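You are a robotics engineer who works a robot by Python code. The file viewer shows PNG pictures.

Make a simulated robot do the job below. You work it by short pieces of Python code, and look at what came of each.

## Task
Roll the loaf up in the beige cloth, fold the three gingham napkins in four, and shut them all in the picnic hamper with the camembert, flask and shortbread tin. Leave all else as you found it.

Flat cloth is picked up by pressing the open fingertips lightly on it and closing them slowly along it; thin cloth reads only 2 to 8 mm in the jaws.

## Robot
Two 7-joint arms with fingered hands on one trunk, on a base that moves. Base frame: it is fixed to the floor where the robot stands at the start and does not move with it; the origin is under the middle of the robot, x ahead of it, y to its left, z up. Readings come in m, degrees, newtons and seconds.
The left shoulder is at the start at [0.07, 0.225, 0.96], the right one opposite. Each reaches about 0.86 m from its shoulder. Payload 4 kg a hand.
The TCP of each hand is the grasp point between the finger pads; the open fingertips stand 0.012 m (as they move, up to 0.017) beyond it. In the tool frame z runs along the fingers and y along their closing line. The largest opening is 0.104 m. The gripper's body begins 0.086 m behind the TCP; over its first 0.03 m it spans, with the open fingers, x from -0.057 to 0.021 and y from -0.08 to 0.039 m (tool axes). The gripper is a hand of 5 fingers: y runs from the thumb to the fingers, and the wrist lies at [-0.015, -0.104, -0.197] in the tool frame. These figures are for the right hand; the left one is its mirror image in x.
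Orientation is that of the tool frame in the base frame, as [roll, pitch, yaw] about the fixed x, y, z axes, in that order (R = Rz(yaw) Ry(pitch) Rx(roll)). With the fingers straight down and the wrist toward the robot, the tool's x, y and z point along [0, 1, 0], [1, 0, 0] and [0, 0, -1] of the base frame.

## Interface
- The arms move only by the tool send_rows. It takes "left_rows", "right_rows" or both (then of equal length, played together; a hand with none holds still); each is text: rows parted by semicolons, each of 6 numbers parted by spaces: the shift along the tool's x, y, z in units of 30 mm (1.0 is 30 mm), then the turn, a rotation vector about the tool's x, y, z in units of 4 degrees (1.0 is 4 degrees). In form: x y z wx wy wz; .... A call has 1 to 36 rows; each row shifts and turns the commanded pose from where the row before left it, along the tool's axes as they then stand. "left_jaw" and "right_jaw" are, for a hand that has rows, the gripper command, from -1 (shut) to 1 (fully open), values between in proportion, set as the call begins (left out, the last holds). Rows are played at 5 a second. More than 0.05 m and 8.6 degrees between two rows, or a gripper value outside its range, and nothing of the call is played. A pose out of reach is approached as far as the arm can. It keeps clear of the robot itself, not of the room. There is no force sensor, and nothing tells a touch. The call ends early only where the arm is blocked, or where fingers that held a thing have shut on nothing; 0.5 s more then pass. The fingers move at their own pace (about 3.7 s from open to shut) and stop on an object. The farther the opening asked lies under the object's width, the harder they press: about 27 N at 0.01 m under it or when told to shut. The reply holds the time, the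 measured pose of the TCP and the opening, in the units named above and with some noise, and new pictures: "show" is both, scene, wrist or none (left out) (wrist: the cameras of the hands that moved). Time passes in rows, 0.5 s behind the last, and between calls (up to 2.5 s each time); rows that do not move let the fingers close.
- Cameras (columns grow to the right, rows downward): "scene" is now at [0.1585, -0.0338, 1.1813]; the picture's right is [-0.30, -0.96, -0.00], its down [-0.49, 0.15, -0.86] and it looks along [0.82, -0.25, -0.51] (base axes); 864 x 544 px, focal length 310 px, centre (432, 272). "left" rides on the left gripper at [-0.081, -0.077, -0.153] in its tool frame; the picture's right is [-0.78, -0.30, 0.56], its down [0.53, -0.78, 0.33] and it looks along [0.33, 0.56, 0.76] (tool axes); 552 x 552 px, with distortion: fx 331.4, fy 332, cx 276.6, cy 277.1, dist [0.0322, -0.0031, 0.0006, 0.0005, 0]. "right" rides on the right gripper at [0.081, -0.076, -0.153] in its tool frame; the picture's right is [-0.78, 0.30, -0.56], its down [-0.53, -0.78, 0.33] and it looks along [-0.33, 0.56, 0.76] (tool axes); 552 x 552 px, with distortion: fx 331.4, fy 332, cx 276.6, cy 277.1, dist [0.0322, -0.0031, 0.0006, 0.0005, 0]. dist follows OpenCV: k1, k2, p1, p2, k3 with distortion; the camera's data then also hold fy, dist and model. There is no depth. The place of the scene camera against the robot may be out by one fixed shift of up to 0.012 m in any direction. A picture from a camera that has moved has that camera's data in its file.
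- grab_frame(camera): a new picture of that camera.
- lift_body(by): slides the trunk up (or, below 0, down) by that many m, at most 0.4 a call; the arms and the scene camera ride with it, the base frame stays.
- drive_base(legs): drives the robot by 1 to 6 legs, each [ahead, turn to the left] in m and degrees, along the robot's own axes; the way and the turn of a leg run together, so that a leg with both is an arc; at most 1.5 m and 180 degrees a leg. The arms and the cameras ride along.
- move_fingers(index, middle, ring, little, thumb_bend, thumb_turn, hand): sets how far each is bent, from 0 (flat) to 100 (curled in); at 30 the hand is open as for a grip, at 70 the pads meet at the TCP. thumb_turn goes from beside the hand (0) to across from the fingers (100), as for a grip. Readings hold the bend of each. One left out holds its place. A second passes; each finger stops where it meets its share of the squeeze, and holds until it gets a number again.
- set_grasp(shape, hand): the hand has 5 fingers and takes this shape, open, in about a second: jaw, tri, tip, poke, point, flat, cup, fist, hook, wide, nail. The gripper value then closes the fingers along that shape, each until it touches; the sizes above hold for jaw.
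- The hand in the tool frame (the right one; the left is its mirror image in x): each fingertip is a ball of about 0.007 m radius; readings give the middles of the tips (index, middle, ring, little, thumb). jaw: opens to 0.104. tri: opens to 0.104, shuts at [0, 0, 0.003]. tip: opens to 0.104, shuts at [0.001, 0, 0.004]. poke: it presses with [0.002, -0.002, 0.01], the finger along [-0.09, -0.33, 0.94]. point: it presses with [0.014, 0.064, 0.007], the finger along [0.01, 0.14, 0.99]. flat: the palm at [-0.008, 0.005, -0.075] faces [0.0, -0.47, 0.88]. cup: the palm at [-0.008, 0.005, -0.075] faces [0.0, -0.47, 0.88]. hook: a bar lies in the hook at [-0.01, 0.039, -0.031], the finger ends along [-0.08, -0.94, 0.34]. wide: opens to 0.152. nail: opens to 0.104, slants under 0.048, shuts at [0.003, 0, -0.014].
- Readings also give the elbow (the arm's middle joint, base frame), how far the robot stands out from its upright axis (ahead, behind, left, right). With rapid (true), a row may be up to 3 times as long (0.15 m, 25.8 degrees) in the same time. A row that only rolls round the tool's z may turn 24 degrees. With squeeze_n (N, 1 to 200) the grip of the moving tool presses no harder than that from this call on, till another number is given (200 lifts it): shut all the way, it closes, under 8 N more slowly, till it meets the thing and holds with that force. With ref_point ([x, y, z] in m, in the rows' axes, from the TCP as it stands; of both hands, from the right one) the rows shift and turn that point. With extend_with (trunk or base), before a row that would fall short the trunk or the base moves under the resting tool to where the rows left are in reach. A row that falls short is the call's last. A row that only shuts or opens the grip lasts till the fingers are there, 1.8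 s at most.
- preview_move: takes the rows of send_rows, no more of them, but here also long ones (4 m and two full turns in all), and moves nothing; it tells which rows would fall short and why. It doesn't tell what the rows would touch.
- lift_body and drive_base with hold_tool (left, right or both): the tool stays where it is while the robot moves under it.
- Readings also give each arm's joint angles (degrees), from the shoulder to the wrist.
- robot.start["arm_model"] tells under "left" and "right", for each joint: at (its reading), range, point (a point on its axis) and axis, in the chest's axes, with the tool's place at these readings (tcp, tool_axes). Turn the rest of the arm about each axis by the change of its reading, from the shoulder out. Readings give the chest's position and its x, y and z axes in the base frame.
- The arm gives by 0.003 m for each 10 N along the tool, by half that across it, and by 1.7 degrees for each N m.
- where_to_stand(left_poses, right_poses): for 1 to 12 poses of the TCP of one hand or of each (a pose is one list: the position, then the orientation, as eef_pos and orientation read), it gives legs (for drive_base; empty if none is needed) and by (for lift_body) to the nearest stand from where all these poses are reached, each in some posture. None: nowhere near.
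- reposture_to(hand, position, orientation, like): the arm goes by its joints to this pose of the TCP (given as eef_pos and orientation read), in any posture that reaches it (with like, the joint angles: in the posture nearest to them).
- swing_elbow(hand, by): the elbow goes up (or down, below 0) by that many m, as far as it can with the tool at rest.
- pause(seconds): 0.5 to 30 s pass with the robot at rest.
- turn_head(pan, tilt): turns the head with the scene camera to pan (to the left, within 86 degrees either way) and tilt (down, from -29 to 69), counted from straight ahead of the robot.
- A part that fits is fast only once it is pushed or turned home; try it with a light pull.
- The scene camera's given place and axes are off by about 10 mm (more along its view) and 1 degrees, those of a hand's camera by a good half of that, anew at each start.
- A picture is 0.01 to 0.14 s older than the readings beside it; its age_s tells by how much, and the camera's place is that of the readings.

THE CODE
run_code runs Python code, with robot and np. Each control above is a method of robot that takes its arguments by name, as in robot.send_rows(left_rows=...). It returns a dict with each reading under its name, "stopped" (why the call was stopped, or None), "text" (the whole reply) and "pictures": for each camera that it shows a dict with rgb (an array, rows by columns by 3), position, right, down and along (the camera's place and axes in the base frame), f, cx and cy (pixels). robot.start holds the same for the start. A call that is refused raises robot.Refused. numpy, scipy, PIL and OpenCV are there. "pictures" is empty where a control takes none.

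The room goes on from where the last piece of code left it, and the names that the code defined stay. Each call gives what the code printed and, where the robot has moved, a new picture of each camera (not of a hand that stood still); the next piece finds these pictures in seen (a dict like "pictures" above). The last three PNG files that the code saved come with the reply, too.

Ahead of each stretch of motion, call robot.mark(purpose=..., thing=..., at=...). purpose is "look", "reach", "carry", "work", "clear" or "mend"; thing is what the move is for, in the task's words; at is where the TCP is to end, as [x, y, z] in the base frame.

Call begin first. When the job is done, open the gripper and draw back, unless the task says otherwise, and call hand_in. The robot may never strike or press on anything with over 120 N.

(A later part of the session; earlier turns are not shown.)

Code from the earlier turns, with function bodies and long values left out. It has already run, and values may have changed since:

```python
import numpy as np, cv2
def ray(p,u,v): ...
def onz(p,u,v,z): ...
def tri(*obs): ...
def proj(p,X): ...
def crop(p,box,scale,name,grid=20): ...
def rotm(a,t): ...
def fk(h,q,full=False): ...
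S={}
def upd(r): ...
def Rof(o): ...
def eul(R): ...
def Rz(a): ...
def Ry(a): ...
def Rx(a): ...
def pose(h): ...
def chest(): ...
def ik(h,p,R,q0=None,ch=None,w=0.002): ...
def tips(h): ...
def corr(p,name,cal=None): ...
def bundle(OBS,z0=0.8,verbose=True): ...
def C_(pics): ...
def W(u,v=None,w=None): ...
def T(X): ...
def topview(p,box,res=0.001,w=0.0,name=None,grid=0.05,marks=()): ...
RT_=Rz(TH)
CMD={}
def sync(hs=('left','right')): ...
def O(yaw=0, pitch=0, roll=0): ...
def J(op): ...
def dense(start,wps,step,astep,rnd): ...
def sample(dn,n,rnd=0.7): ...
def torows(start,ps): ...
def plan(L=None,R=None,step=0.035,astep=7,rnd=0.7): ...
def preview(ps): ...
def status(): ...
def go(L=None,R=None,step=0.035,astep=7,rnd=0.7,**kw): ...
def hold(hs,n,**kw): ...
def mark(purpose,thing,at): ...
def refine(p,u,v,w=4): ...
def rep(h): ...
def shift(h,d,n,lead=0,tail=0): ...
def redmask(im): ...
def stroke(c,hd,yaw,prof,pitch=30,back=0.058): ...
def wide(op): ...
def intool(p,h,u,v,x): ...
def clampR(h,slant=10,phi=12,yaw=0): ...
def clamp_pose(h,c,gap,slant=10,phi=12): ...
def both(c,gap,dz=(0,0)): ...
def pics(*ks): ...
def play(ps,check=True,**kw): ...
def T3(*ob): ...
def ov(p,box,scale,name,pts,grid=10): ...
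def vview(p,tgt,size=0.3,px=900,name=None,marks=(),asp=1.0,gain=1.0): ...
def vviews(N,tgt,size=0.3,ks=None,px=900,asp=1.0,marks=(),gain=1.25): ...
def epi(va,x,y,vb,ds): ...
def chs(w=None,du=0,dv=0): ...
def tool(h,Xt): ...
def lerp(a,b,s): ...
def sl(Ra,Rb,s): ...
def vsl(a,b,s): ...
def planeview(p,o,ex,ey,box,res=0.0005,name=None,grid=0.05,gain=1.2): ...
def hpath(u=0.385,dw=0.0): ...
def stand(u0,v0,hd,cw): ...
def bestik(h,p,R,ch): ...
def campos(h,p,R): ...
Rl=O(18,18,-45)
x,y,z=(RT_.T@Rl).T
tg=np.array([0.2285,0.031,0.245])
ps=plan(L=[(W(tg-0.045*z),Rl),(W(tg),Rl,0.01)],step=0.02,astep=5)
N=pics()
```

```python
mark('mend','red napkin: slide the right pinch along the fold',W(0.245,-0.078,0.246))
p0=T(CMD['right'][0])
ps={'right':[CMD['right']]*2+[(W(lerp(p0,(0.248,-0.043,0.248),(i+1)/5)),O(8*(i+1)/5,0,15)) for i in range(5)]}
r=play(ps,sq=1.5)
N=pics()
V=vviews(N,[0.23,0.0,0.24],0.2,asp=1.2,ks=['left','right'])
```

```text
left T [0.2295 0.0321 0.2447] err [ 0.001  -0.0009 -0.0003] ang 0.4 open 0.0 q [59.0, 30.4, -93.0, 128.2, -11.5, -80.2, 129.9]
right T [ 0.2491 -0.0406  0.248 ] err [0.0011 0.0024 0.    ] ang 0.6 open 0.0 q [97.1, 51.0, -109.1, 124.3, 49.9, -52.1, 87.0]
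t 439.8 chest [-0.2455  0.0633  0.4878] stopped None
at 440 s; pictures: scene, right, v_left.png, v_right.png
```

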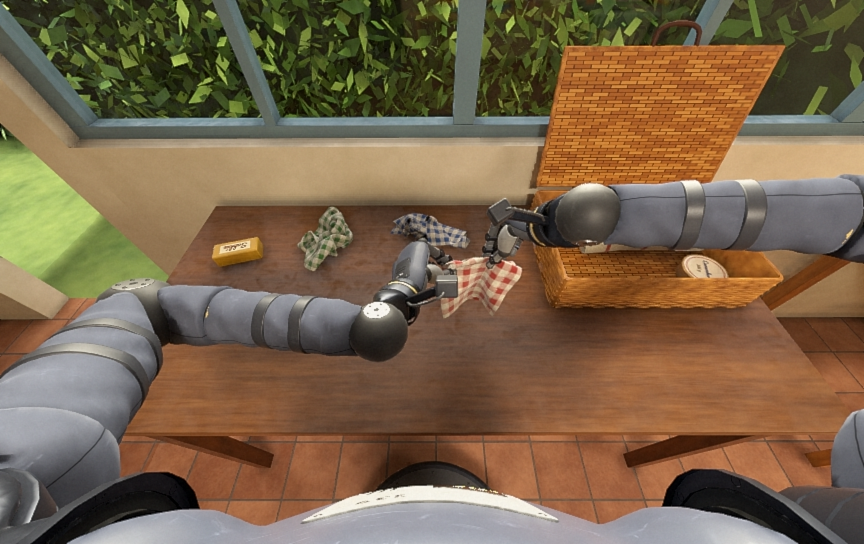

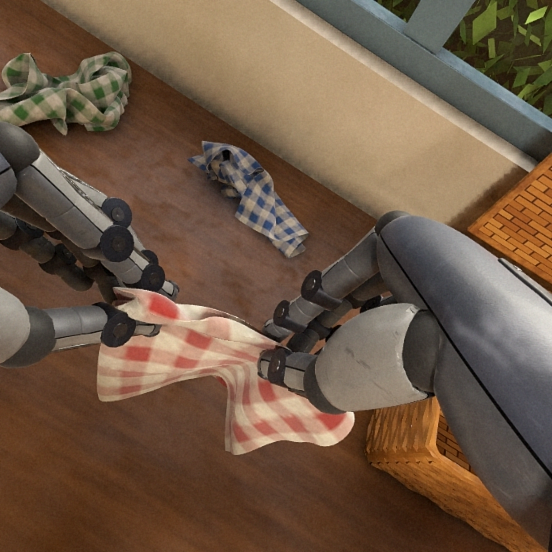

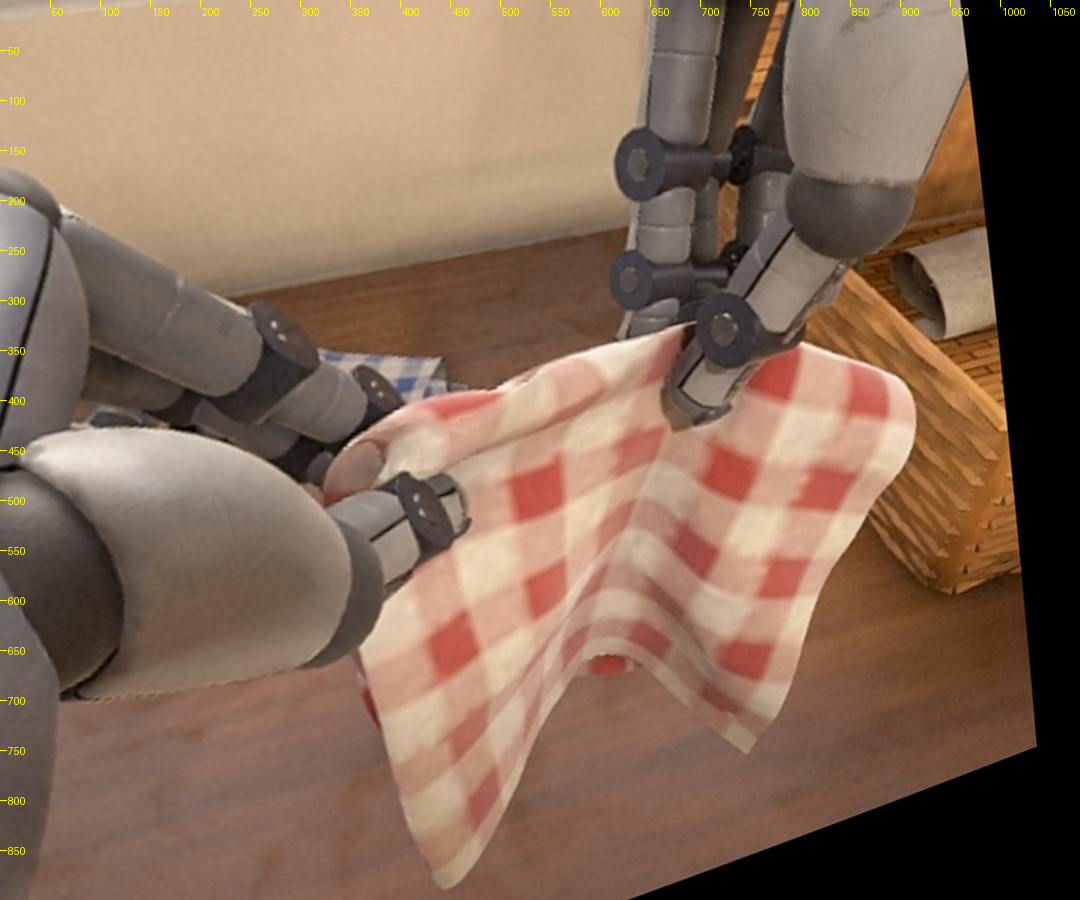

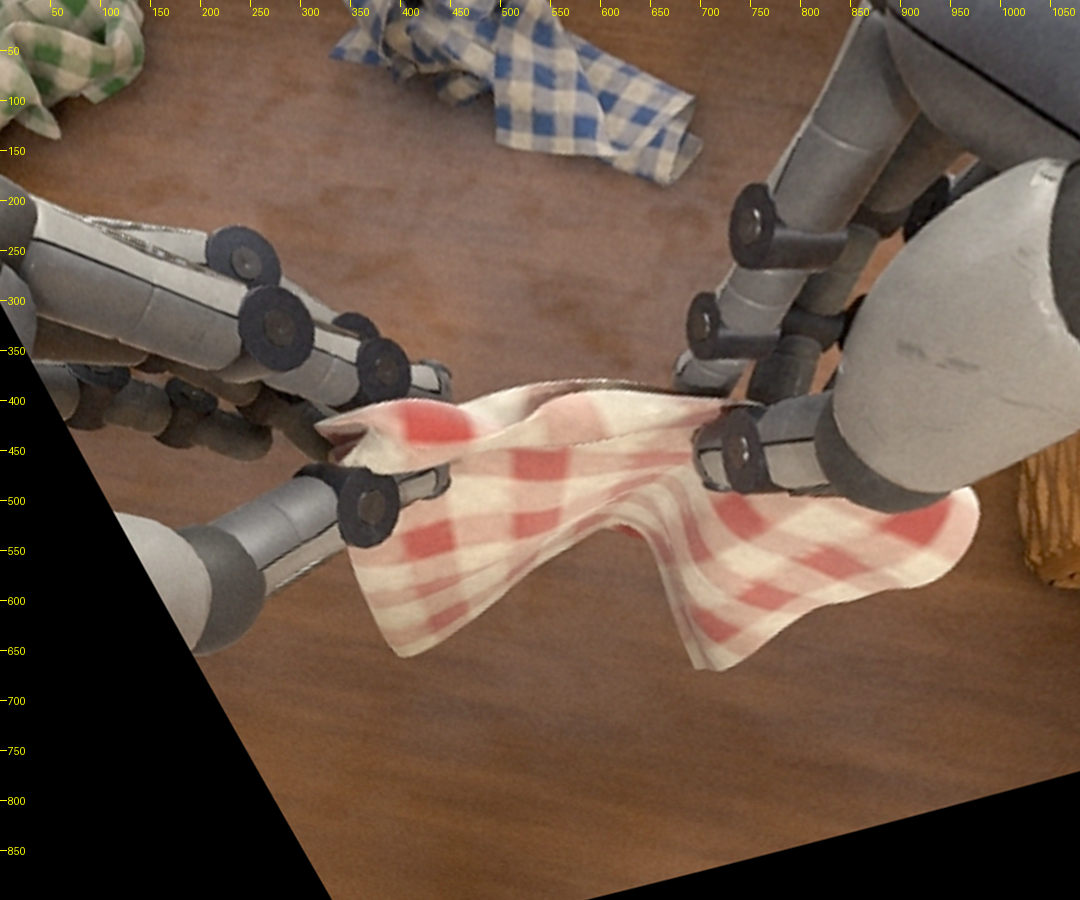

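```python
print(S['right_bend'],S['left_bend'])
for h in('right','left'):
    print(h,[tool(h,T(t)).tolist() for t in tips(h)])
print(r['text'][:1500])
```

```text
[70.0, 71.0, 71.0, 72.0, 70.0, 100.0] [68.0, 71.0, 72.0, 72.0, 70.0, 100.0]
right [[0.0073, 0.0019, 0.0041], [-0.011, 0.0019, 0.0038], [-0.0272, 0.0005, 0.0011], [-0.0425, 0.0021, -0.0126], [0.0013, -0.0138, 0.0041]]
left [[-0.0056, 0.0039, 0.0034], [0.01, 0.0032, 0.0057], [0.0279, -0.0007, -0.0002], [0.0431, 0.0022, -0.0123], [-0.0001, -0.0114, 0.0036]]
time: 439.8
left_eef_pos: [0.7992, -1.0386, 1.0447]
left_orientation: [155.1, 42.1, 96.4]
left_opening: 0.0
left_shape: jaw
left_bend: [68.0, 71.0, 72.0, 72.0, 70.0, 100.0]
left_fingertips: [[-0.0056, 0.0039, 0.0034], [0.01, 0.0032, 0.0057], [0.0279, -0.0007, -0.0002], [0.0431, 0.0022, -0.0123], [-0.0001, -0.0114, 0.0036]]
left_joint angles: [59.0, 30.4, -93.0, 128.2, -11.5, -80.2, 129.9]
left_elbow: [0.606, -0.647, 1.135]
right_eef_pos: [0.8256, -1.1091, 1.048]
right_orientation: [179.6, -15.4, 103.6]
right_opening: 0.0
right_shape: jaw
right_bend: [70.0, 71.0, 71.0, 72.0, 70.0, 100.0]
right_fingertips: [[0.0073, 0.0019, 0.0041], [-0.011, 0.0019, 0.0038], [-0.0272, 0.0005, 0.0011], [-0.0425, 0.0021, -0.0126], [0.0013, -0.0138, 0.0041]]
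right_joint angles: [97.1, 51.0, -109.1, 124.3, 49.9, -52.1, 87.0]
right_elbow: [0.661, -1.49, 1.309]
right joints allow a turn about the tool's z of: [110.0, -30.0]
trunk travel left (down, up): [-0.783, 0.157]
robot x, y, heading: [0.3239, -1.0523, 5.8]
stands out: [0.54, 0.27, 0.44, 0.54]
chest position: [0.3234, -1.0522, 1.2878]
chest axes: [[0.9949, 0.1007, -0.0002], [-0.1007, 0.9949, 0.0001], [0.0002, -0.0001, 1.0]]
head pan, tilt: [0.1, 52.0]
at 440 s; pictures: none, as the robot has not moved
```

```python
r=hold(['right'],3,jr=0.0,sq=1.5)
print(S['right_bend'],S['right_fingertips'])
```

```text
left T [0.2295 0.0322 0.2447] err [ 0.001  -0.0008 -0.0003] ang 0.4 open 0.0 q [59.0, 30.5, -93.0, 128.2, -11.5, -80.2, 129.9]
right T [ 0.2486 -0.0412  0.248 ] err [0.0006 0.0018 0.    ] ang 0.6 open 0.0 q [97.1, 51.1, -109.1, 124.4, 49.9, -52.0, 86.9]
t 441.6 chest [-0.2455  0.0633  0.4878] stopped None
[70.0, 71.0, 71.0, 72.0, 70.0, 100.0] [[0.0073, 0.0019, 0.0041], [-0.011, 0.0019, 0.0038], [-0.0272, 0.0005, 0.0011], [-0.0425, 0.0021, -0.0126], [0.0024, -0.0136, 0.0045]]
at 442 s; pictures: scene
```

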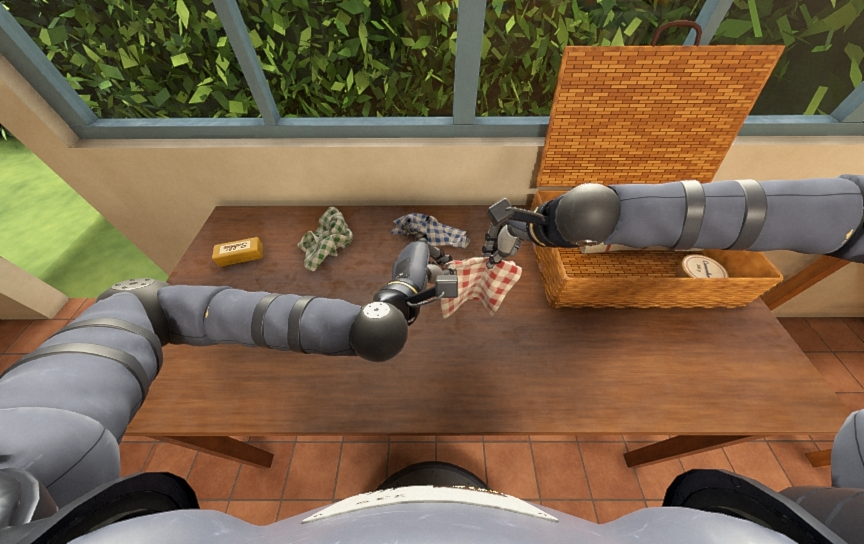

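```python
p0=T(CMD['right'][0])
ps={'right':[(W(lerp(p0,(0.25,-0.057,0.2475),(i+1)/4)),O(8+3*(i+1)/4,0,15)) for i in range(4)]}
r=play(ps)
print(S['right_bend'],S['right_fingertips'])
N=pics()
V=vviews(N,[0.23,-0.01,0.24],0.2,asp=1.2,ks=['left','right'])
```

```text
left T [0.2295 0.0322 0.2445] err [ 0.001  -0.0008 -0.0005] ang 0.4 open 0.0 q [59.0, 30.5, -93.0, 128.2, -11.5, -80.2, 129.9]
right T [ 0.2505 -0.0553  0.2477] err [0.0005 0.0017 0.0002] ang 0.2 open 0.0 q [98.7, 53.5, -110.8, 123.3, 53.8, -48.1, 79.7]
t 442.9 chest [-0.2455  0.0632  0.4876] stopped None
[70.0, 71.0, 71.0, 72.0, 70.0, 100.0] [[0.006, 0.001, 0.0039], [-0.011, 0.0019, 0.0038], [-0.0272, 0.0005, 0.0011], [-0.0425, 0.0021, -0.0126], [0.0009, -0.0128, 0.004]]
at 443 s; pictures: scene, right, v_left.png, v_right.png
```

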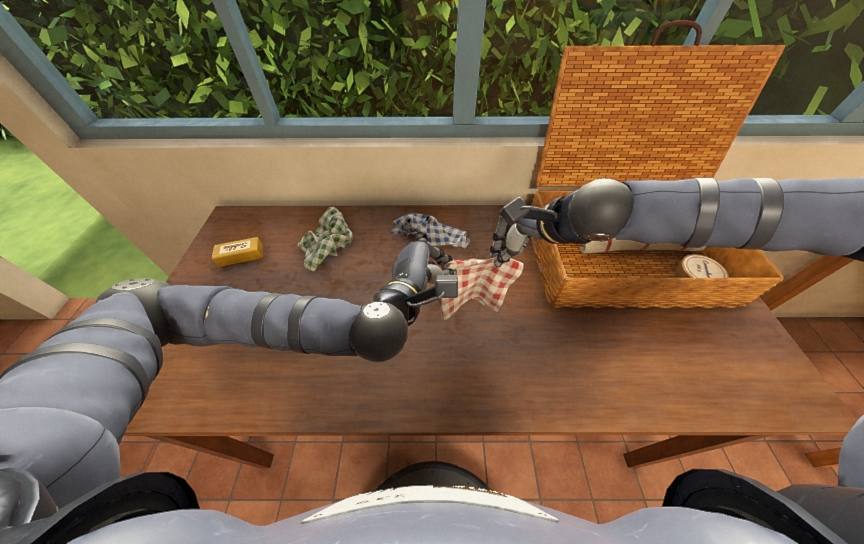

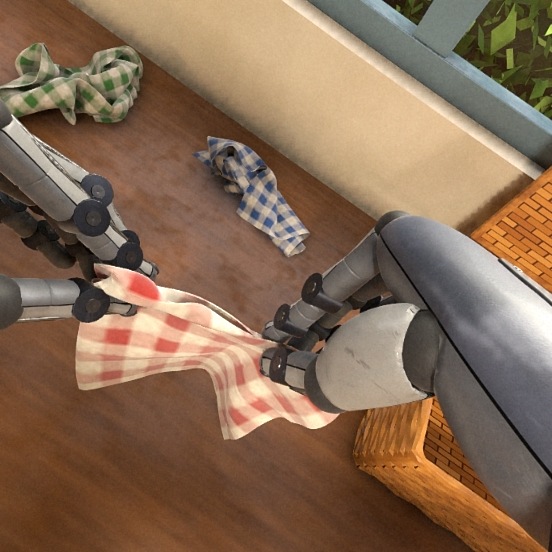

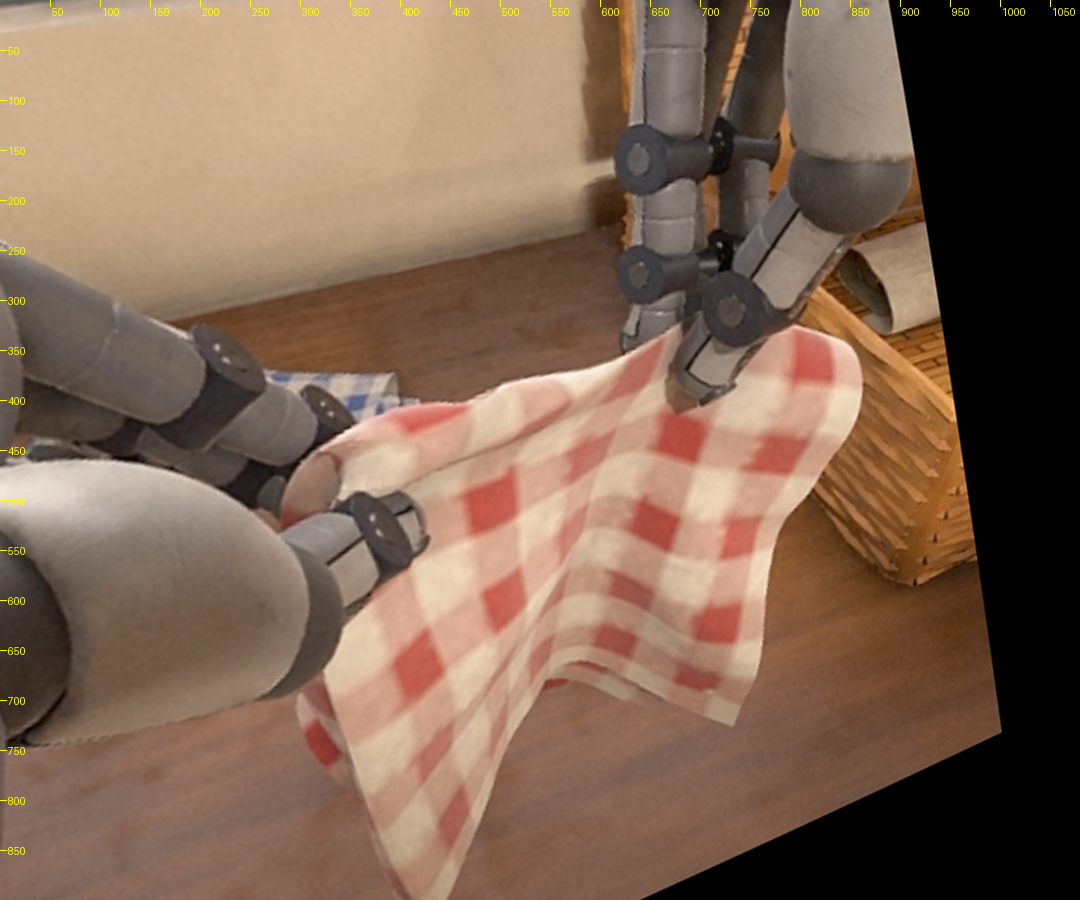

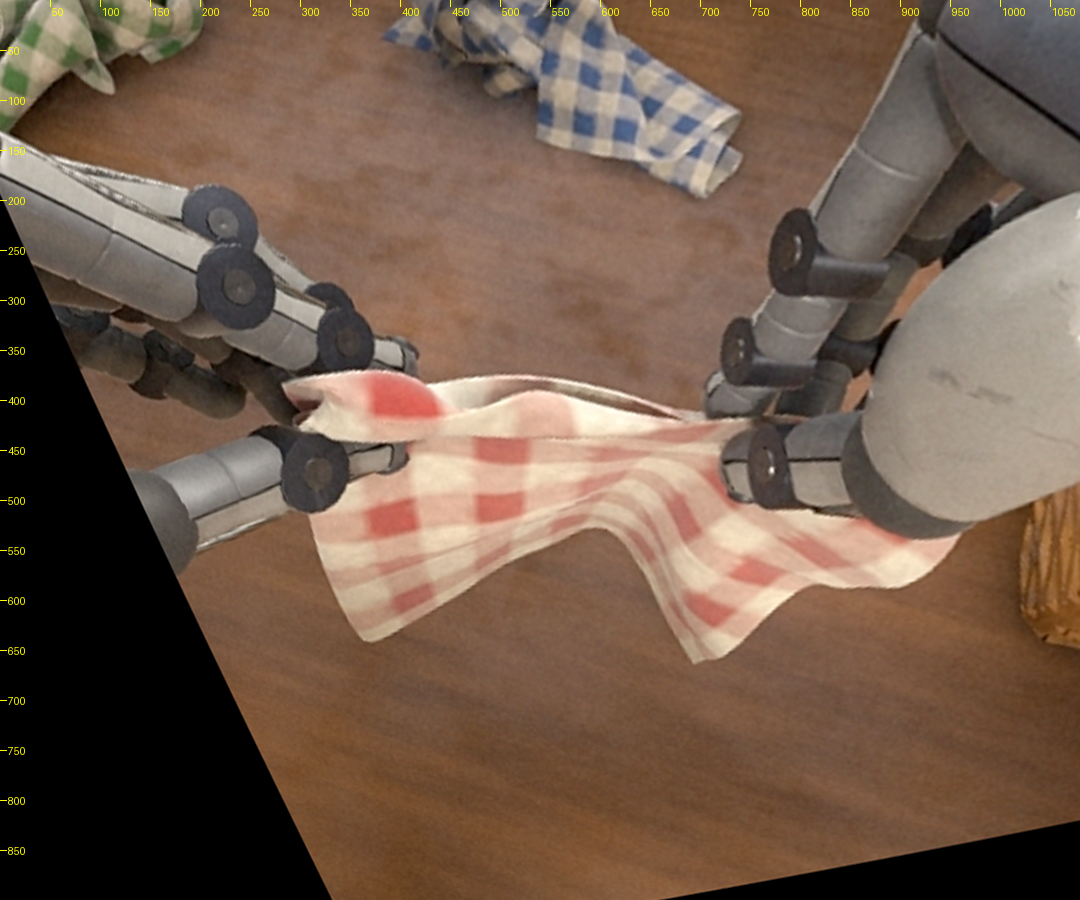

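```python
p0=T(CMD['right'][0])
ps={'right':[(W(lerp(p0,(0.251,-0.066,0.2475),(i+1)/3)),O(11,0,15)) for i in range(3)]}
r=play(ps,quiet=True)
r=hold(['right'],2,jr=0.0,sq=14,quiet=True)
sep=np.linalg.norm(pose('left')[0]-pose('right')[0]);print(sep)
Rl=O(-4,0,-34);Rr=O(8,0,8)
pL=W(0.27,0.04,0.30);pR=W(0.27,0.04-sep+0.001,0.30)
print(np.linalg.norm(campos('left',pL,Rl)-campos('right',pR,Rr)))
r=go(L=[(pL,Rl)],R=[(pR,Rr)],step=0.015,astep=3)
N=pics()
V=vviews(N,[0.27,-0.01,0.24],0.24,asp=1.2)
```

```text
0.09949040154708397
0.0757044716756294
left T [0.2696 0.0391 0.2994] err [-0.0004 -0.0009 -0.0006] ang 0.5 open 0.0 q [82.4, 36.2, -87.5, 116.5, 48.1, -55.4, 98.4]
right T [ 0.2713 -0.0573  0.2999] err [ 0.0013  0.0012 -0.0001] ang 0.3 open 0.0 q [106.8, 48.6, -108.8, 120.9, 62.2, -58.6, 78.0]
t 448.5 chest [-0.2453  0.0631  0.4874] stopped None
at 449 s; pictures: scene, right, left, v_scene.png, v_left.png, v_right.png
```

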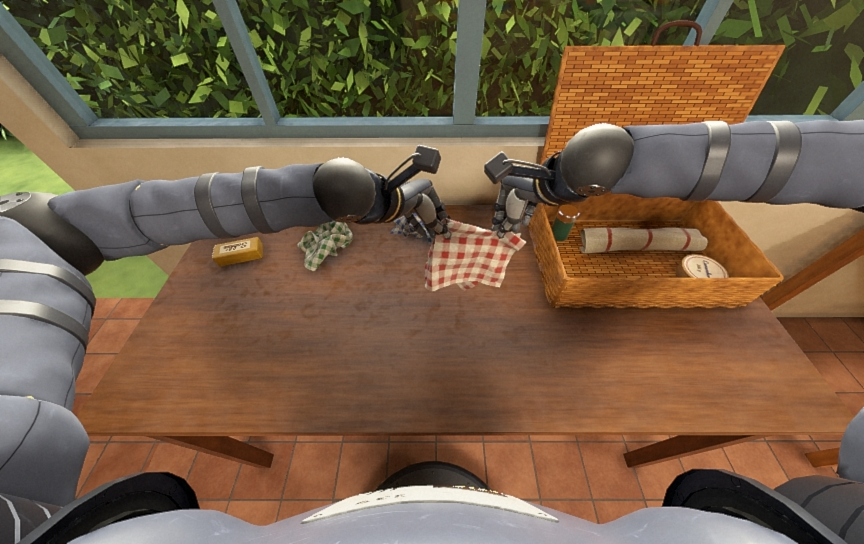

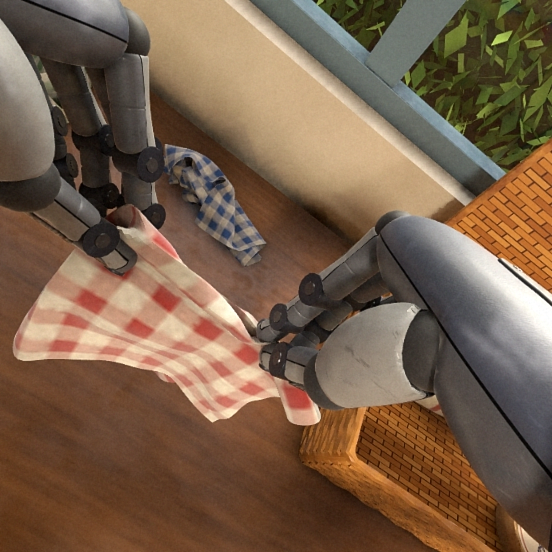

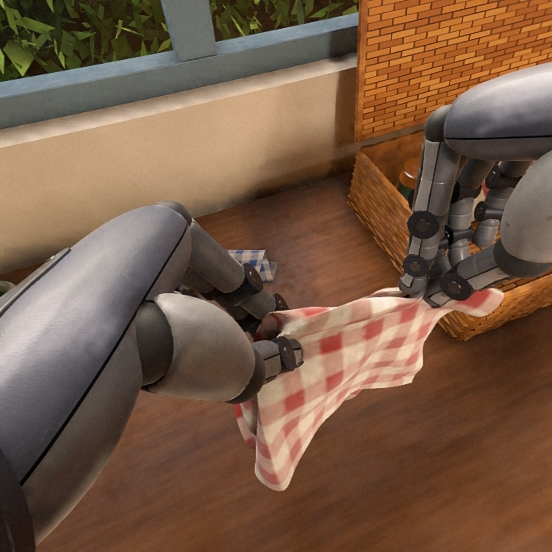

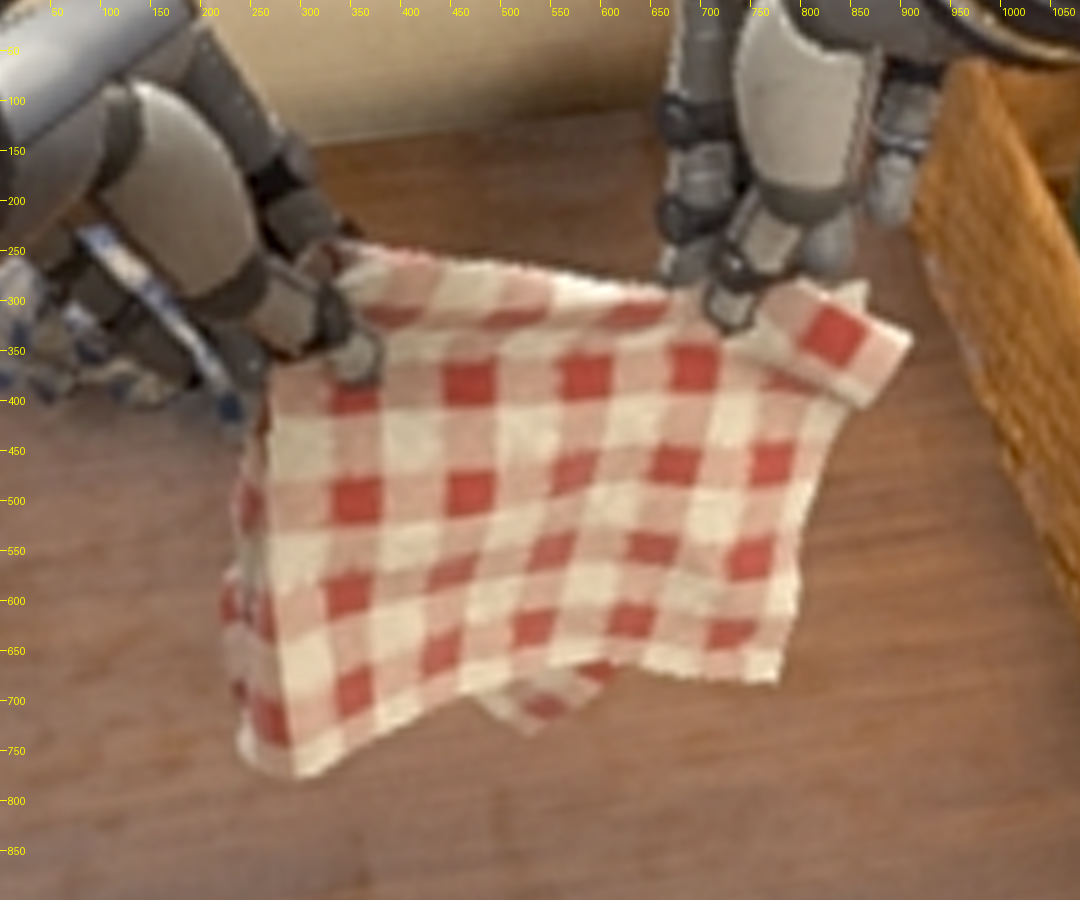

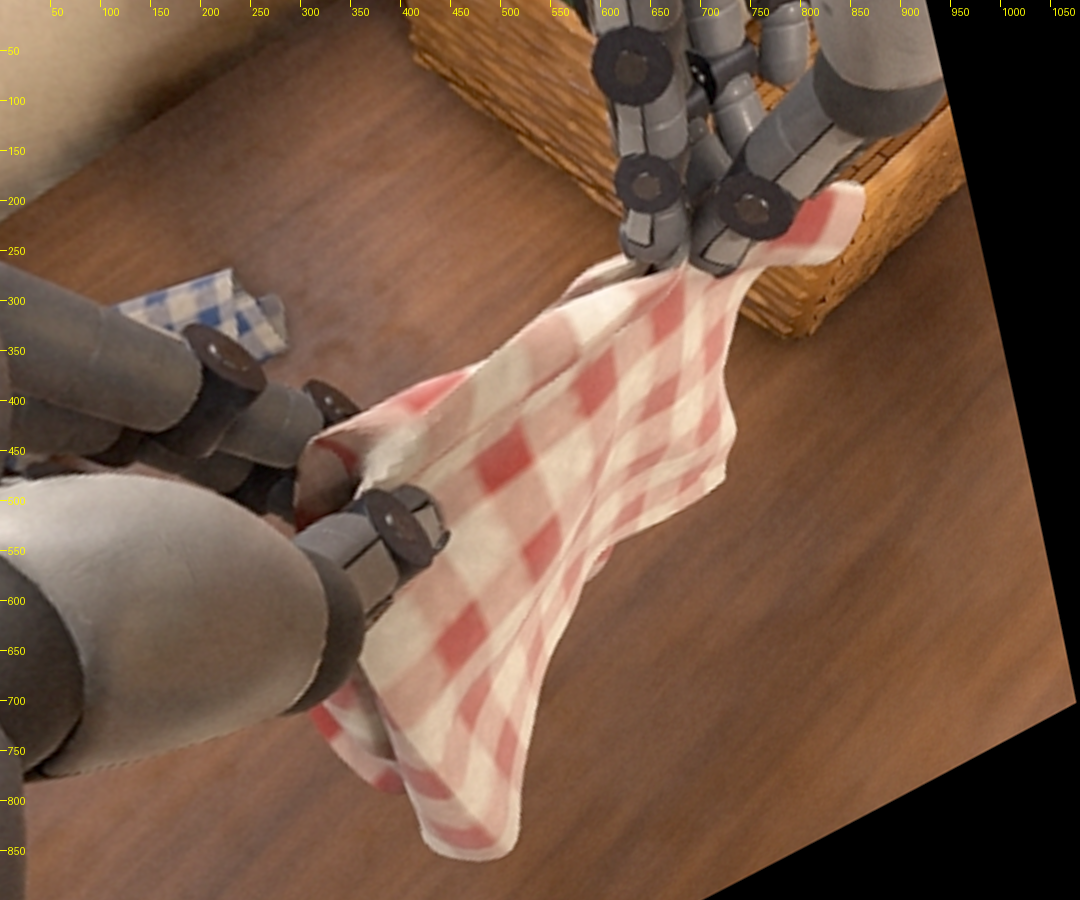

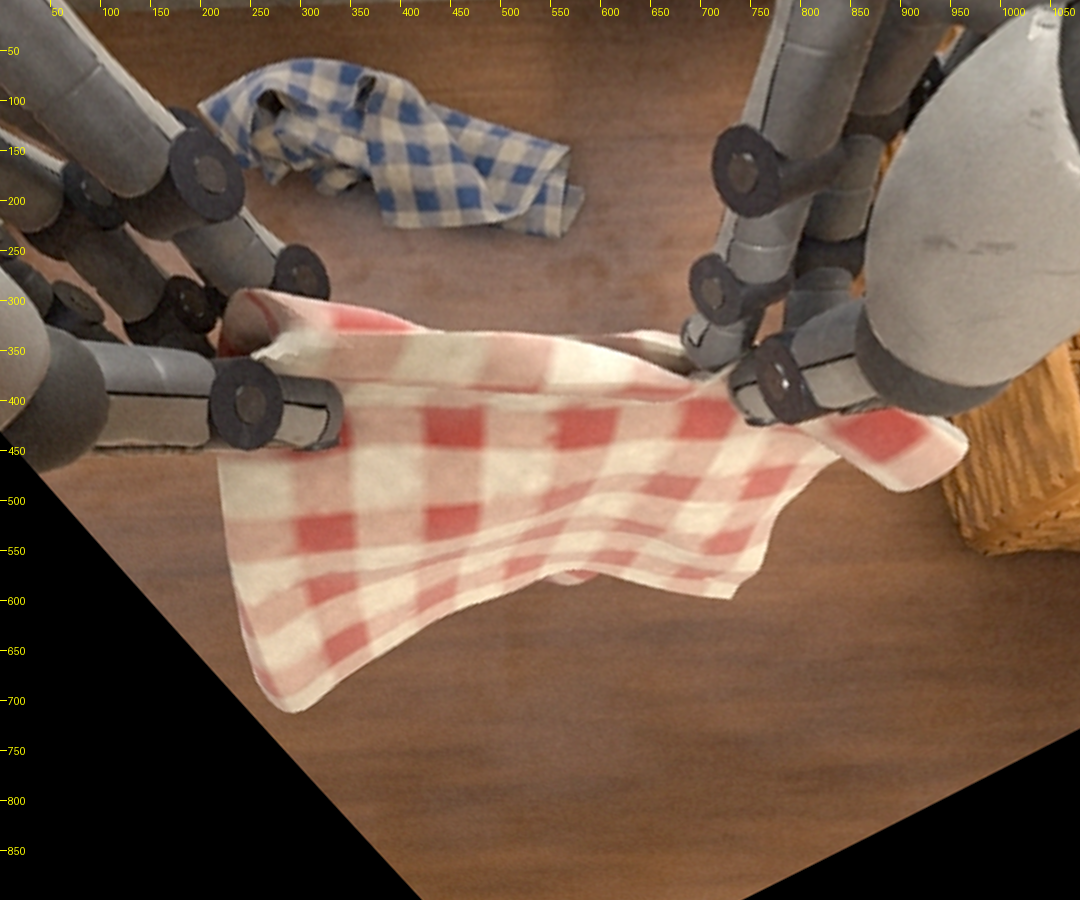

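```python
print('B',T3((V['scene'],778,681),(V['right'],733,598),(V['left'],724,480)))
print('N1',T3((V['scene'],297,777),(V['right'],290,712),(V['left'],490,858)))
for xy in [(530,733)]:
    for e in epi(V['scene'],*xy,V['right'],np.arange(0.60,0.76,0.015)): print(e,proj(V['left'],W(e[0]))[0].round(0))
crop(N['scene'],(410,205,545,305),8,'c.png')
```

```text
B (array([ 0.2427, -0.0751,  0.158 ]), [0.0002, 0.0011, 0.0011])
N1 (array([0.2096, 0.0666, 0.1924]), [0.0017, 0.0014, 0.0028])
([0.212, 0.003, 0.194], [503.0, 691.0]) [650. 674.]
([0.221, 0.002, 0.182], [509.0, 666.0]) [626. 659.]
([0.229, 0.0, 0.169], [514.0, 644.0]) [609. 645.]
([0.238, -0.001, 0.157], [518.0, 624.0]) [589. 632.]
([0.247, -0.003, 0.145], [523.0, 605.0]) [572. 619.]
([0.255, -0.004, 0.133], [526.0, 588.0]) [558. 610.]
([0.264, -0.006, 0.12], [530.0, 573.0]) [544. 599.]
([0.272, -0.007, 0.108], [533.0, 559.0]) [531. 591.]
([0.281, -0.009, 0.096], [536.0, 546.0]) [519. 581.]
([0.289, -0.01, 0.084], [539.0, 534.0]) [508. 575.]
([0.298, -0.012, 0.071], [541.0, 523.0]) [498. 566.]
at 449 s; pictures: c.png
```

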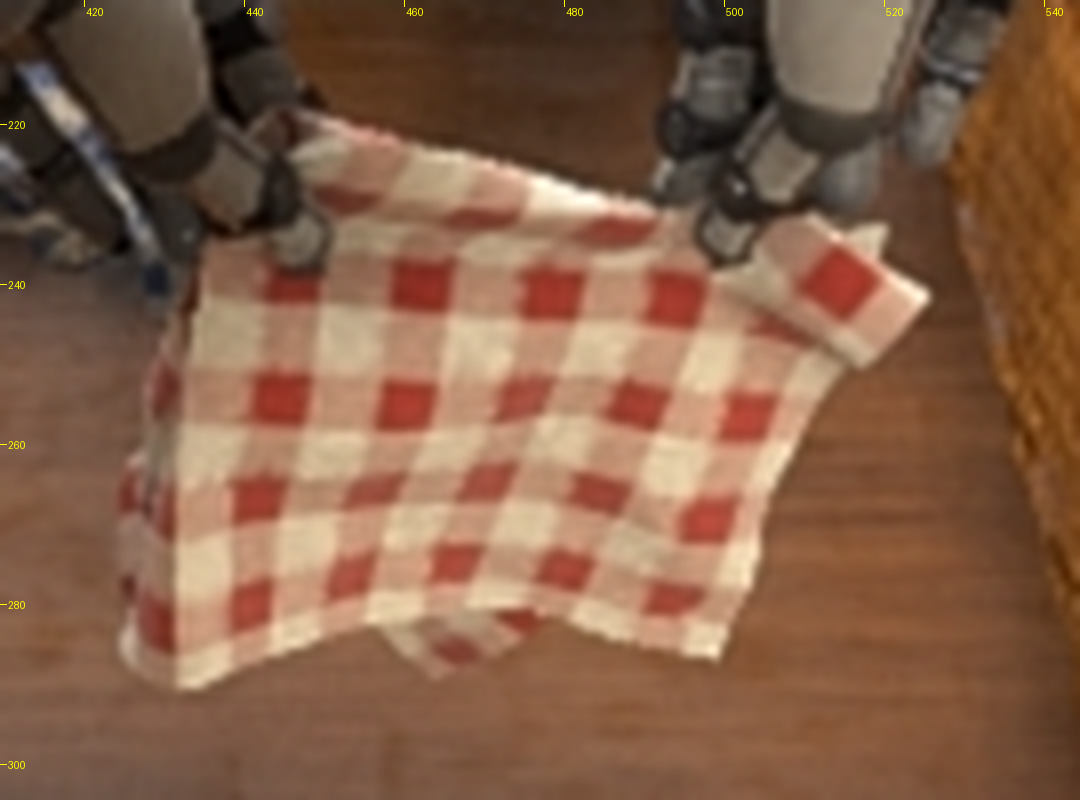

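```python
print(S['right_fingertips'])
mark('mend','red napkin: hang it from one hand to take a corner',W(0.2,0.03,0.42))
r=play({'left':shift('left',(0,0.003,0.002),4)},jl=0.045,quiet=True)
r=go(L=[(W(0.25,0.13,0.35),O(-5,0,-40),0.03),(W(0.17,0.26,0.30),O(10,0,-65))],R=[(W(0.26,-0.06,0.32),O(8,0,8),0.006),(W(0.22,0.0,0.42),O(8,0,15))],step=0.03,astep=5)
robot.pause(seconds=0.5)
N=pics()
V=vviews(N,[0.22,0.0,0.27],0.4,asp=0.9)
```

```text
[[0.0102, -0.0003, 0.0045], [-0.0101, 0.0002, 0.0031], [-0.0272, 0.0005, 0.0011], [-0.0425, 0.0021, -0.0126], [0.0039, -0.01, 0.0032]]
left T [0.1689 0.2593 0.3008] err [-0.0011 -0.0007  0.0008] ang 0.4 open 0.0455 q [66.5, 93.2, -95.1, 136.5, -23.5, -6.3, 169.0]
right T [0.2213 0.0009 0.4204] err [0.0013 0.0009 0.0004] ang 0.3 open 0.0 q [118.6, 44.9, -97.8, 124.2, 81.0, -65.8, 82.3]
t 454.1 chest [-0.2455  0.0635  0.487 ] stopped None
at 455 s; pictures: scene, right, left, v_scene.png, v_left.png, v_right.png
```

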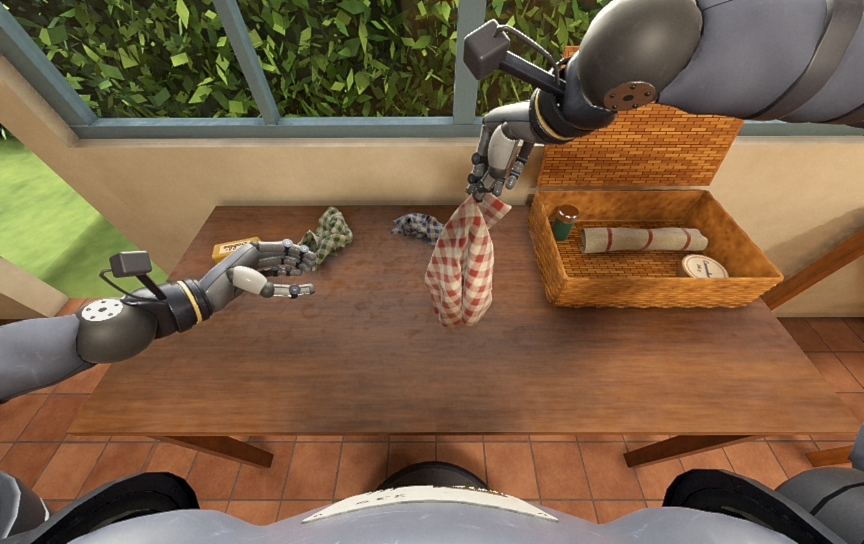

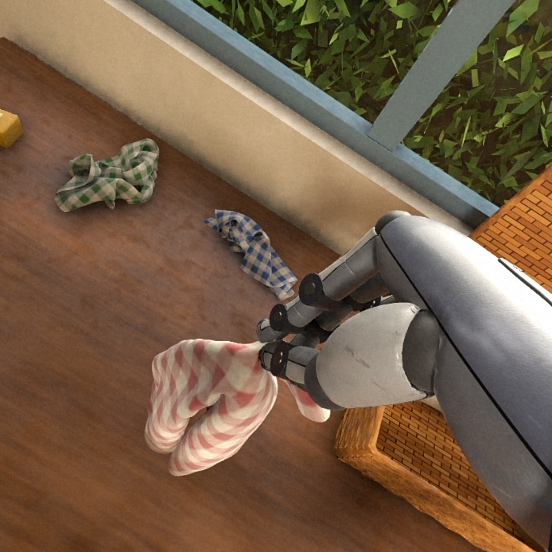

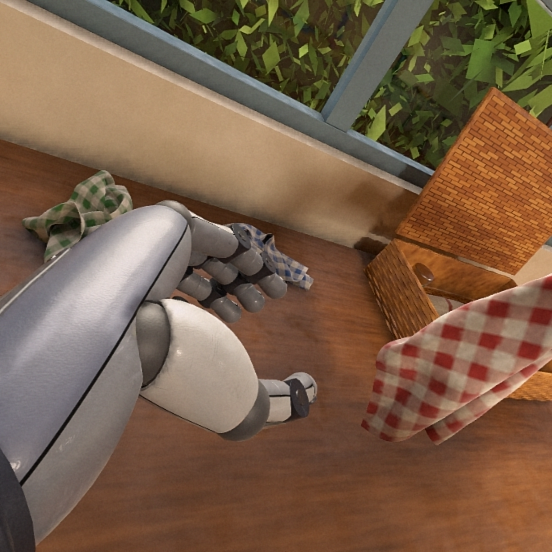

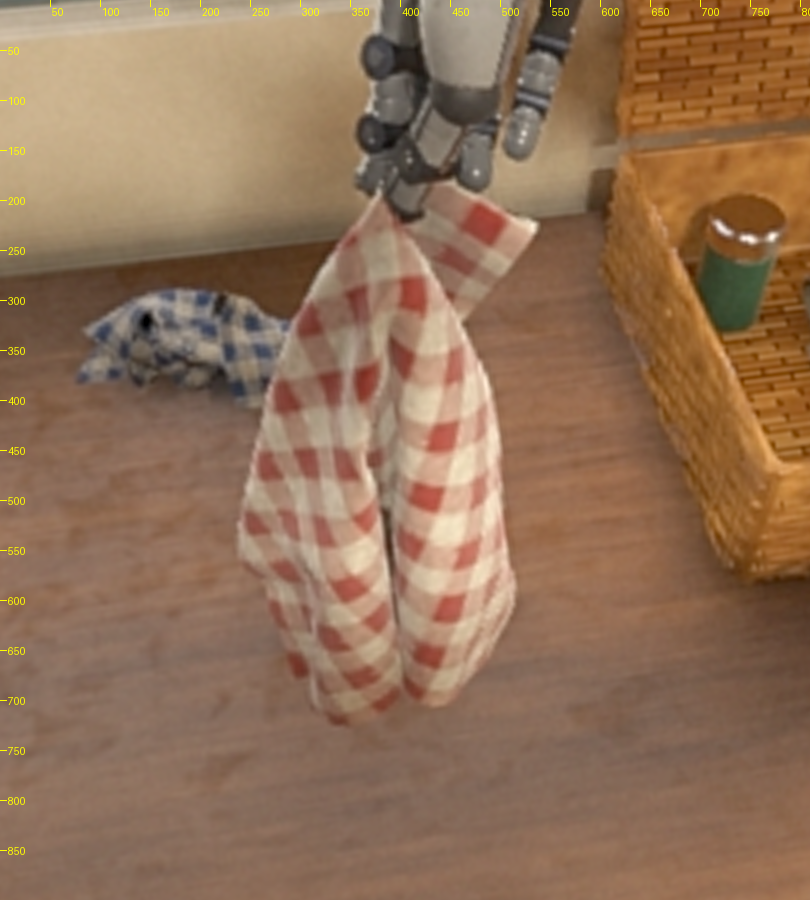

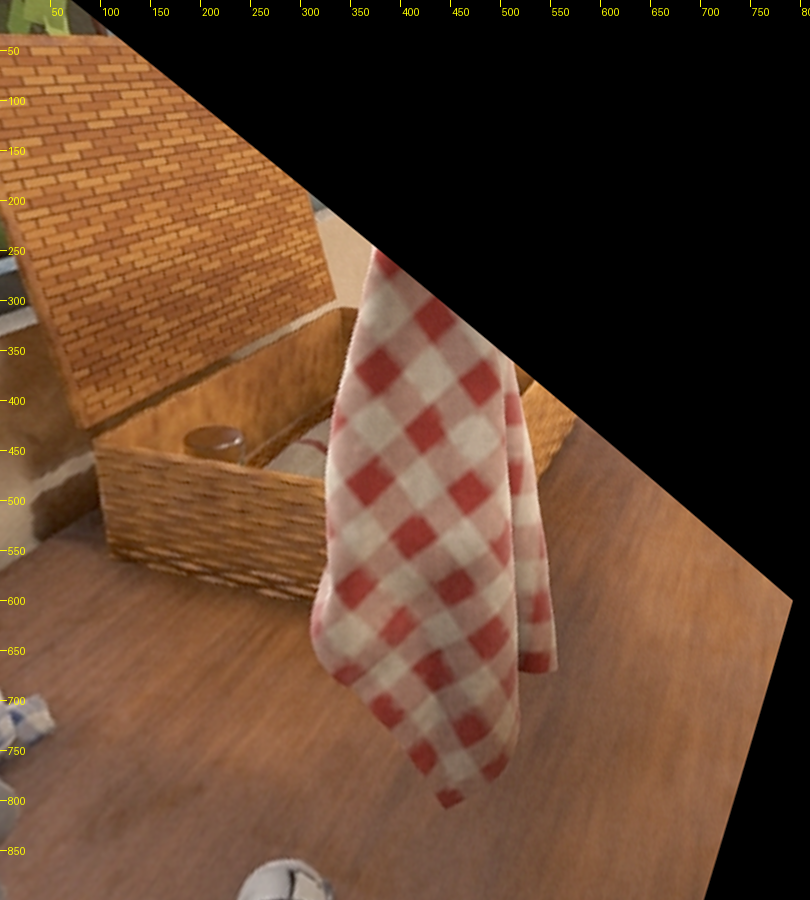

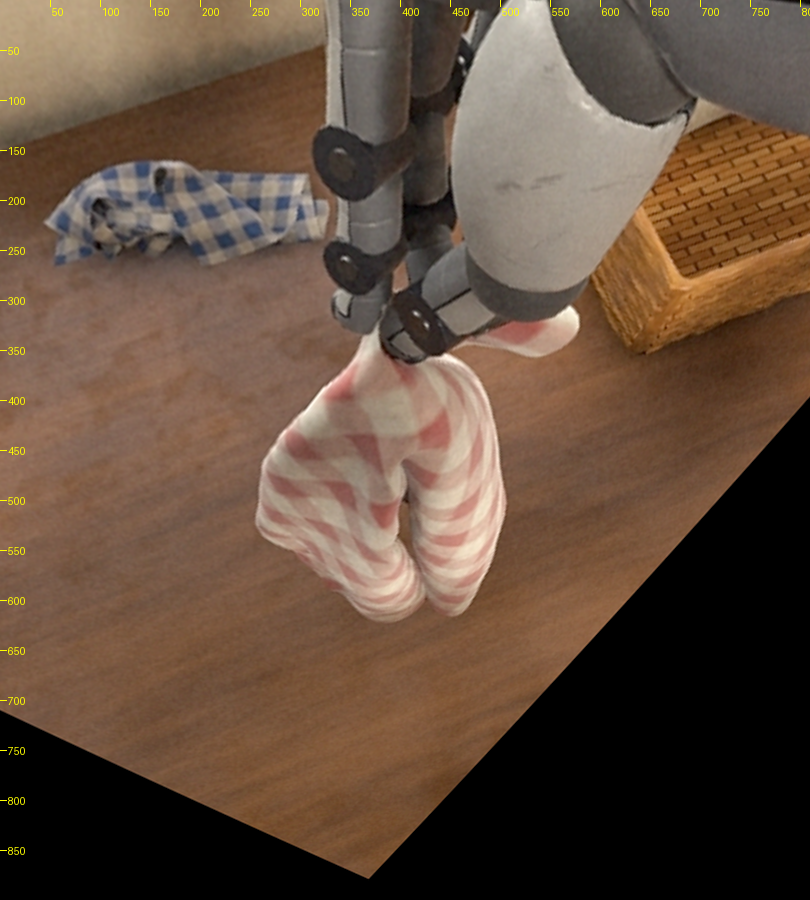

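```python
def multi(h,p,R,ch,n=10,seed=0):
    rng=np.random.default_rng(seed);out=[]
    base=[[60,40,-70,80,-40,50,90],[70,35,-100,40,110,-55,-100],[67,6,-116,92,25,-75,112],[20,20,-30,90,-60,-60,150],[20,20,-30,90,120,60,-30],[30,30,-60,90,-120,60,-100],[40,30,-60,90,0,-60,0]]
    for s in base:
        a=ik(h,p,R,s,ch)
        if a[1]<0.002 and a[2]<1: out.append(a)
    return out
ch=stand(-0.22,0,0,0.5)
for yaw in(-30,-45,-60,-90):
    for (u,v,w) in[(0.1,0.0,0.32),(0.25,0.1,0.12),(0.08,-0.05,0.02)]:
        o=multi('right',W(u,v,w),O(yaw,0,10),ch)
        print(yaw,(u,v,w),len(o),[a[0].round(0).astype(int).tolist() for a in o[:3]])
```

```text
-30 (0.1, 0.0, 0.32) 5 [[128, 0, -108, 137, 86, -84, 168], [101, 4, -93, 137, 75, -113, 163], [101, 4, -93, 137, 75, -113, 163]]
-30 (0.25, 0.1, 0.12) 7 [[22, -12, -54, 91, -26, -100, 81], [36, -4, -69, 91, -6, -104, 98], [68, -2, -101, 91, 32, -97, 131]]
-30 (0.08, -0.05, 0.02) 7 [[-12, 16, -56, 119, -37, -88, 88], [-3, 21, -65, 119, -32, -93, 97], [50, 19, -119, 119, 7, -105, 148]]
-45 (0.1, 0.0, 0.32) 1 [[104, 0, -95, 132, -94, 113, -3]]
-45 (0.25, 0.1, 0.12) 7 [[18, -21, -48, 84, -38, -103, 88], [40, -9, -72, 84, -3, -112, 113], [65, -6, -98, 84, 34, -105, 140]]
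-45 (0.08, -0.05, 0.02) 7 [[-22, 1, -44, 115, -51, -86, 88], [2, 17, -69, 115, -31, -106, 110], [45, 16, -113, 115, 13, -113, 157]]
-60 (0.1, 0.0, 0.32) 4 [[159, -21, -120, 125, 125, -58, 170], [159, -21, -120, 125, 125, -58, 170], [159, -21, -120, 125, 125, -58, 170]]
-60 (0.25, 0.1, 0.12) 7 [[60, -11, -92, 76, 32, -113, 146], [60, -11, -92, 76, 32, -113, 146], [62, -11, -94, 76, 36, -112, 148]]
-60 (0.08, -0.05, 0.02) 6 [[-26, -11, -39, 110, -61, -86, 94], [0, 10, -65, 110, -33, -113, 118], [-10, 4, -54, 110, -45, -105, 108]]
-90 (0.1, 0.0, 0.32) 2 [[105, -5, -98, 113, 110, -113, -150], [105, -5, -98, 113, -70, 113, 30]]
-90 (0.25, 0.1, 0.12) 3 [[67, -21, -98, 54, 56, -113, 170], [67, -21, -98, 54, 56, -113, 170], [68, -21, -99, 55, -123, 113, -9]]
-90 (0.08, -0.05, 0.02) 6 [[-20, -21, -35, 100, -66, -102, 115], [77, -12, -137, 100, 79, -86, -145], [-12, -11, -44, 100, -54, -113, 122]]
at 455 s; pictures: none, as the robot has not moved
```

```python
V=vviews(N,[0.24,0.03,0.16],0.16,asp=1.0,ks=['scene','left','right'])
```

```text
at 455 s; pictures: v_scene.png, v_left.png, v_right.png
```

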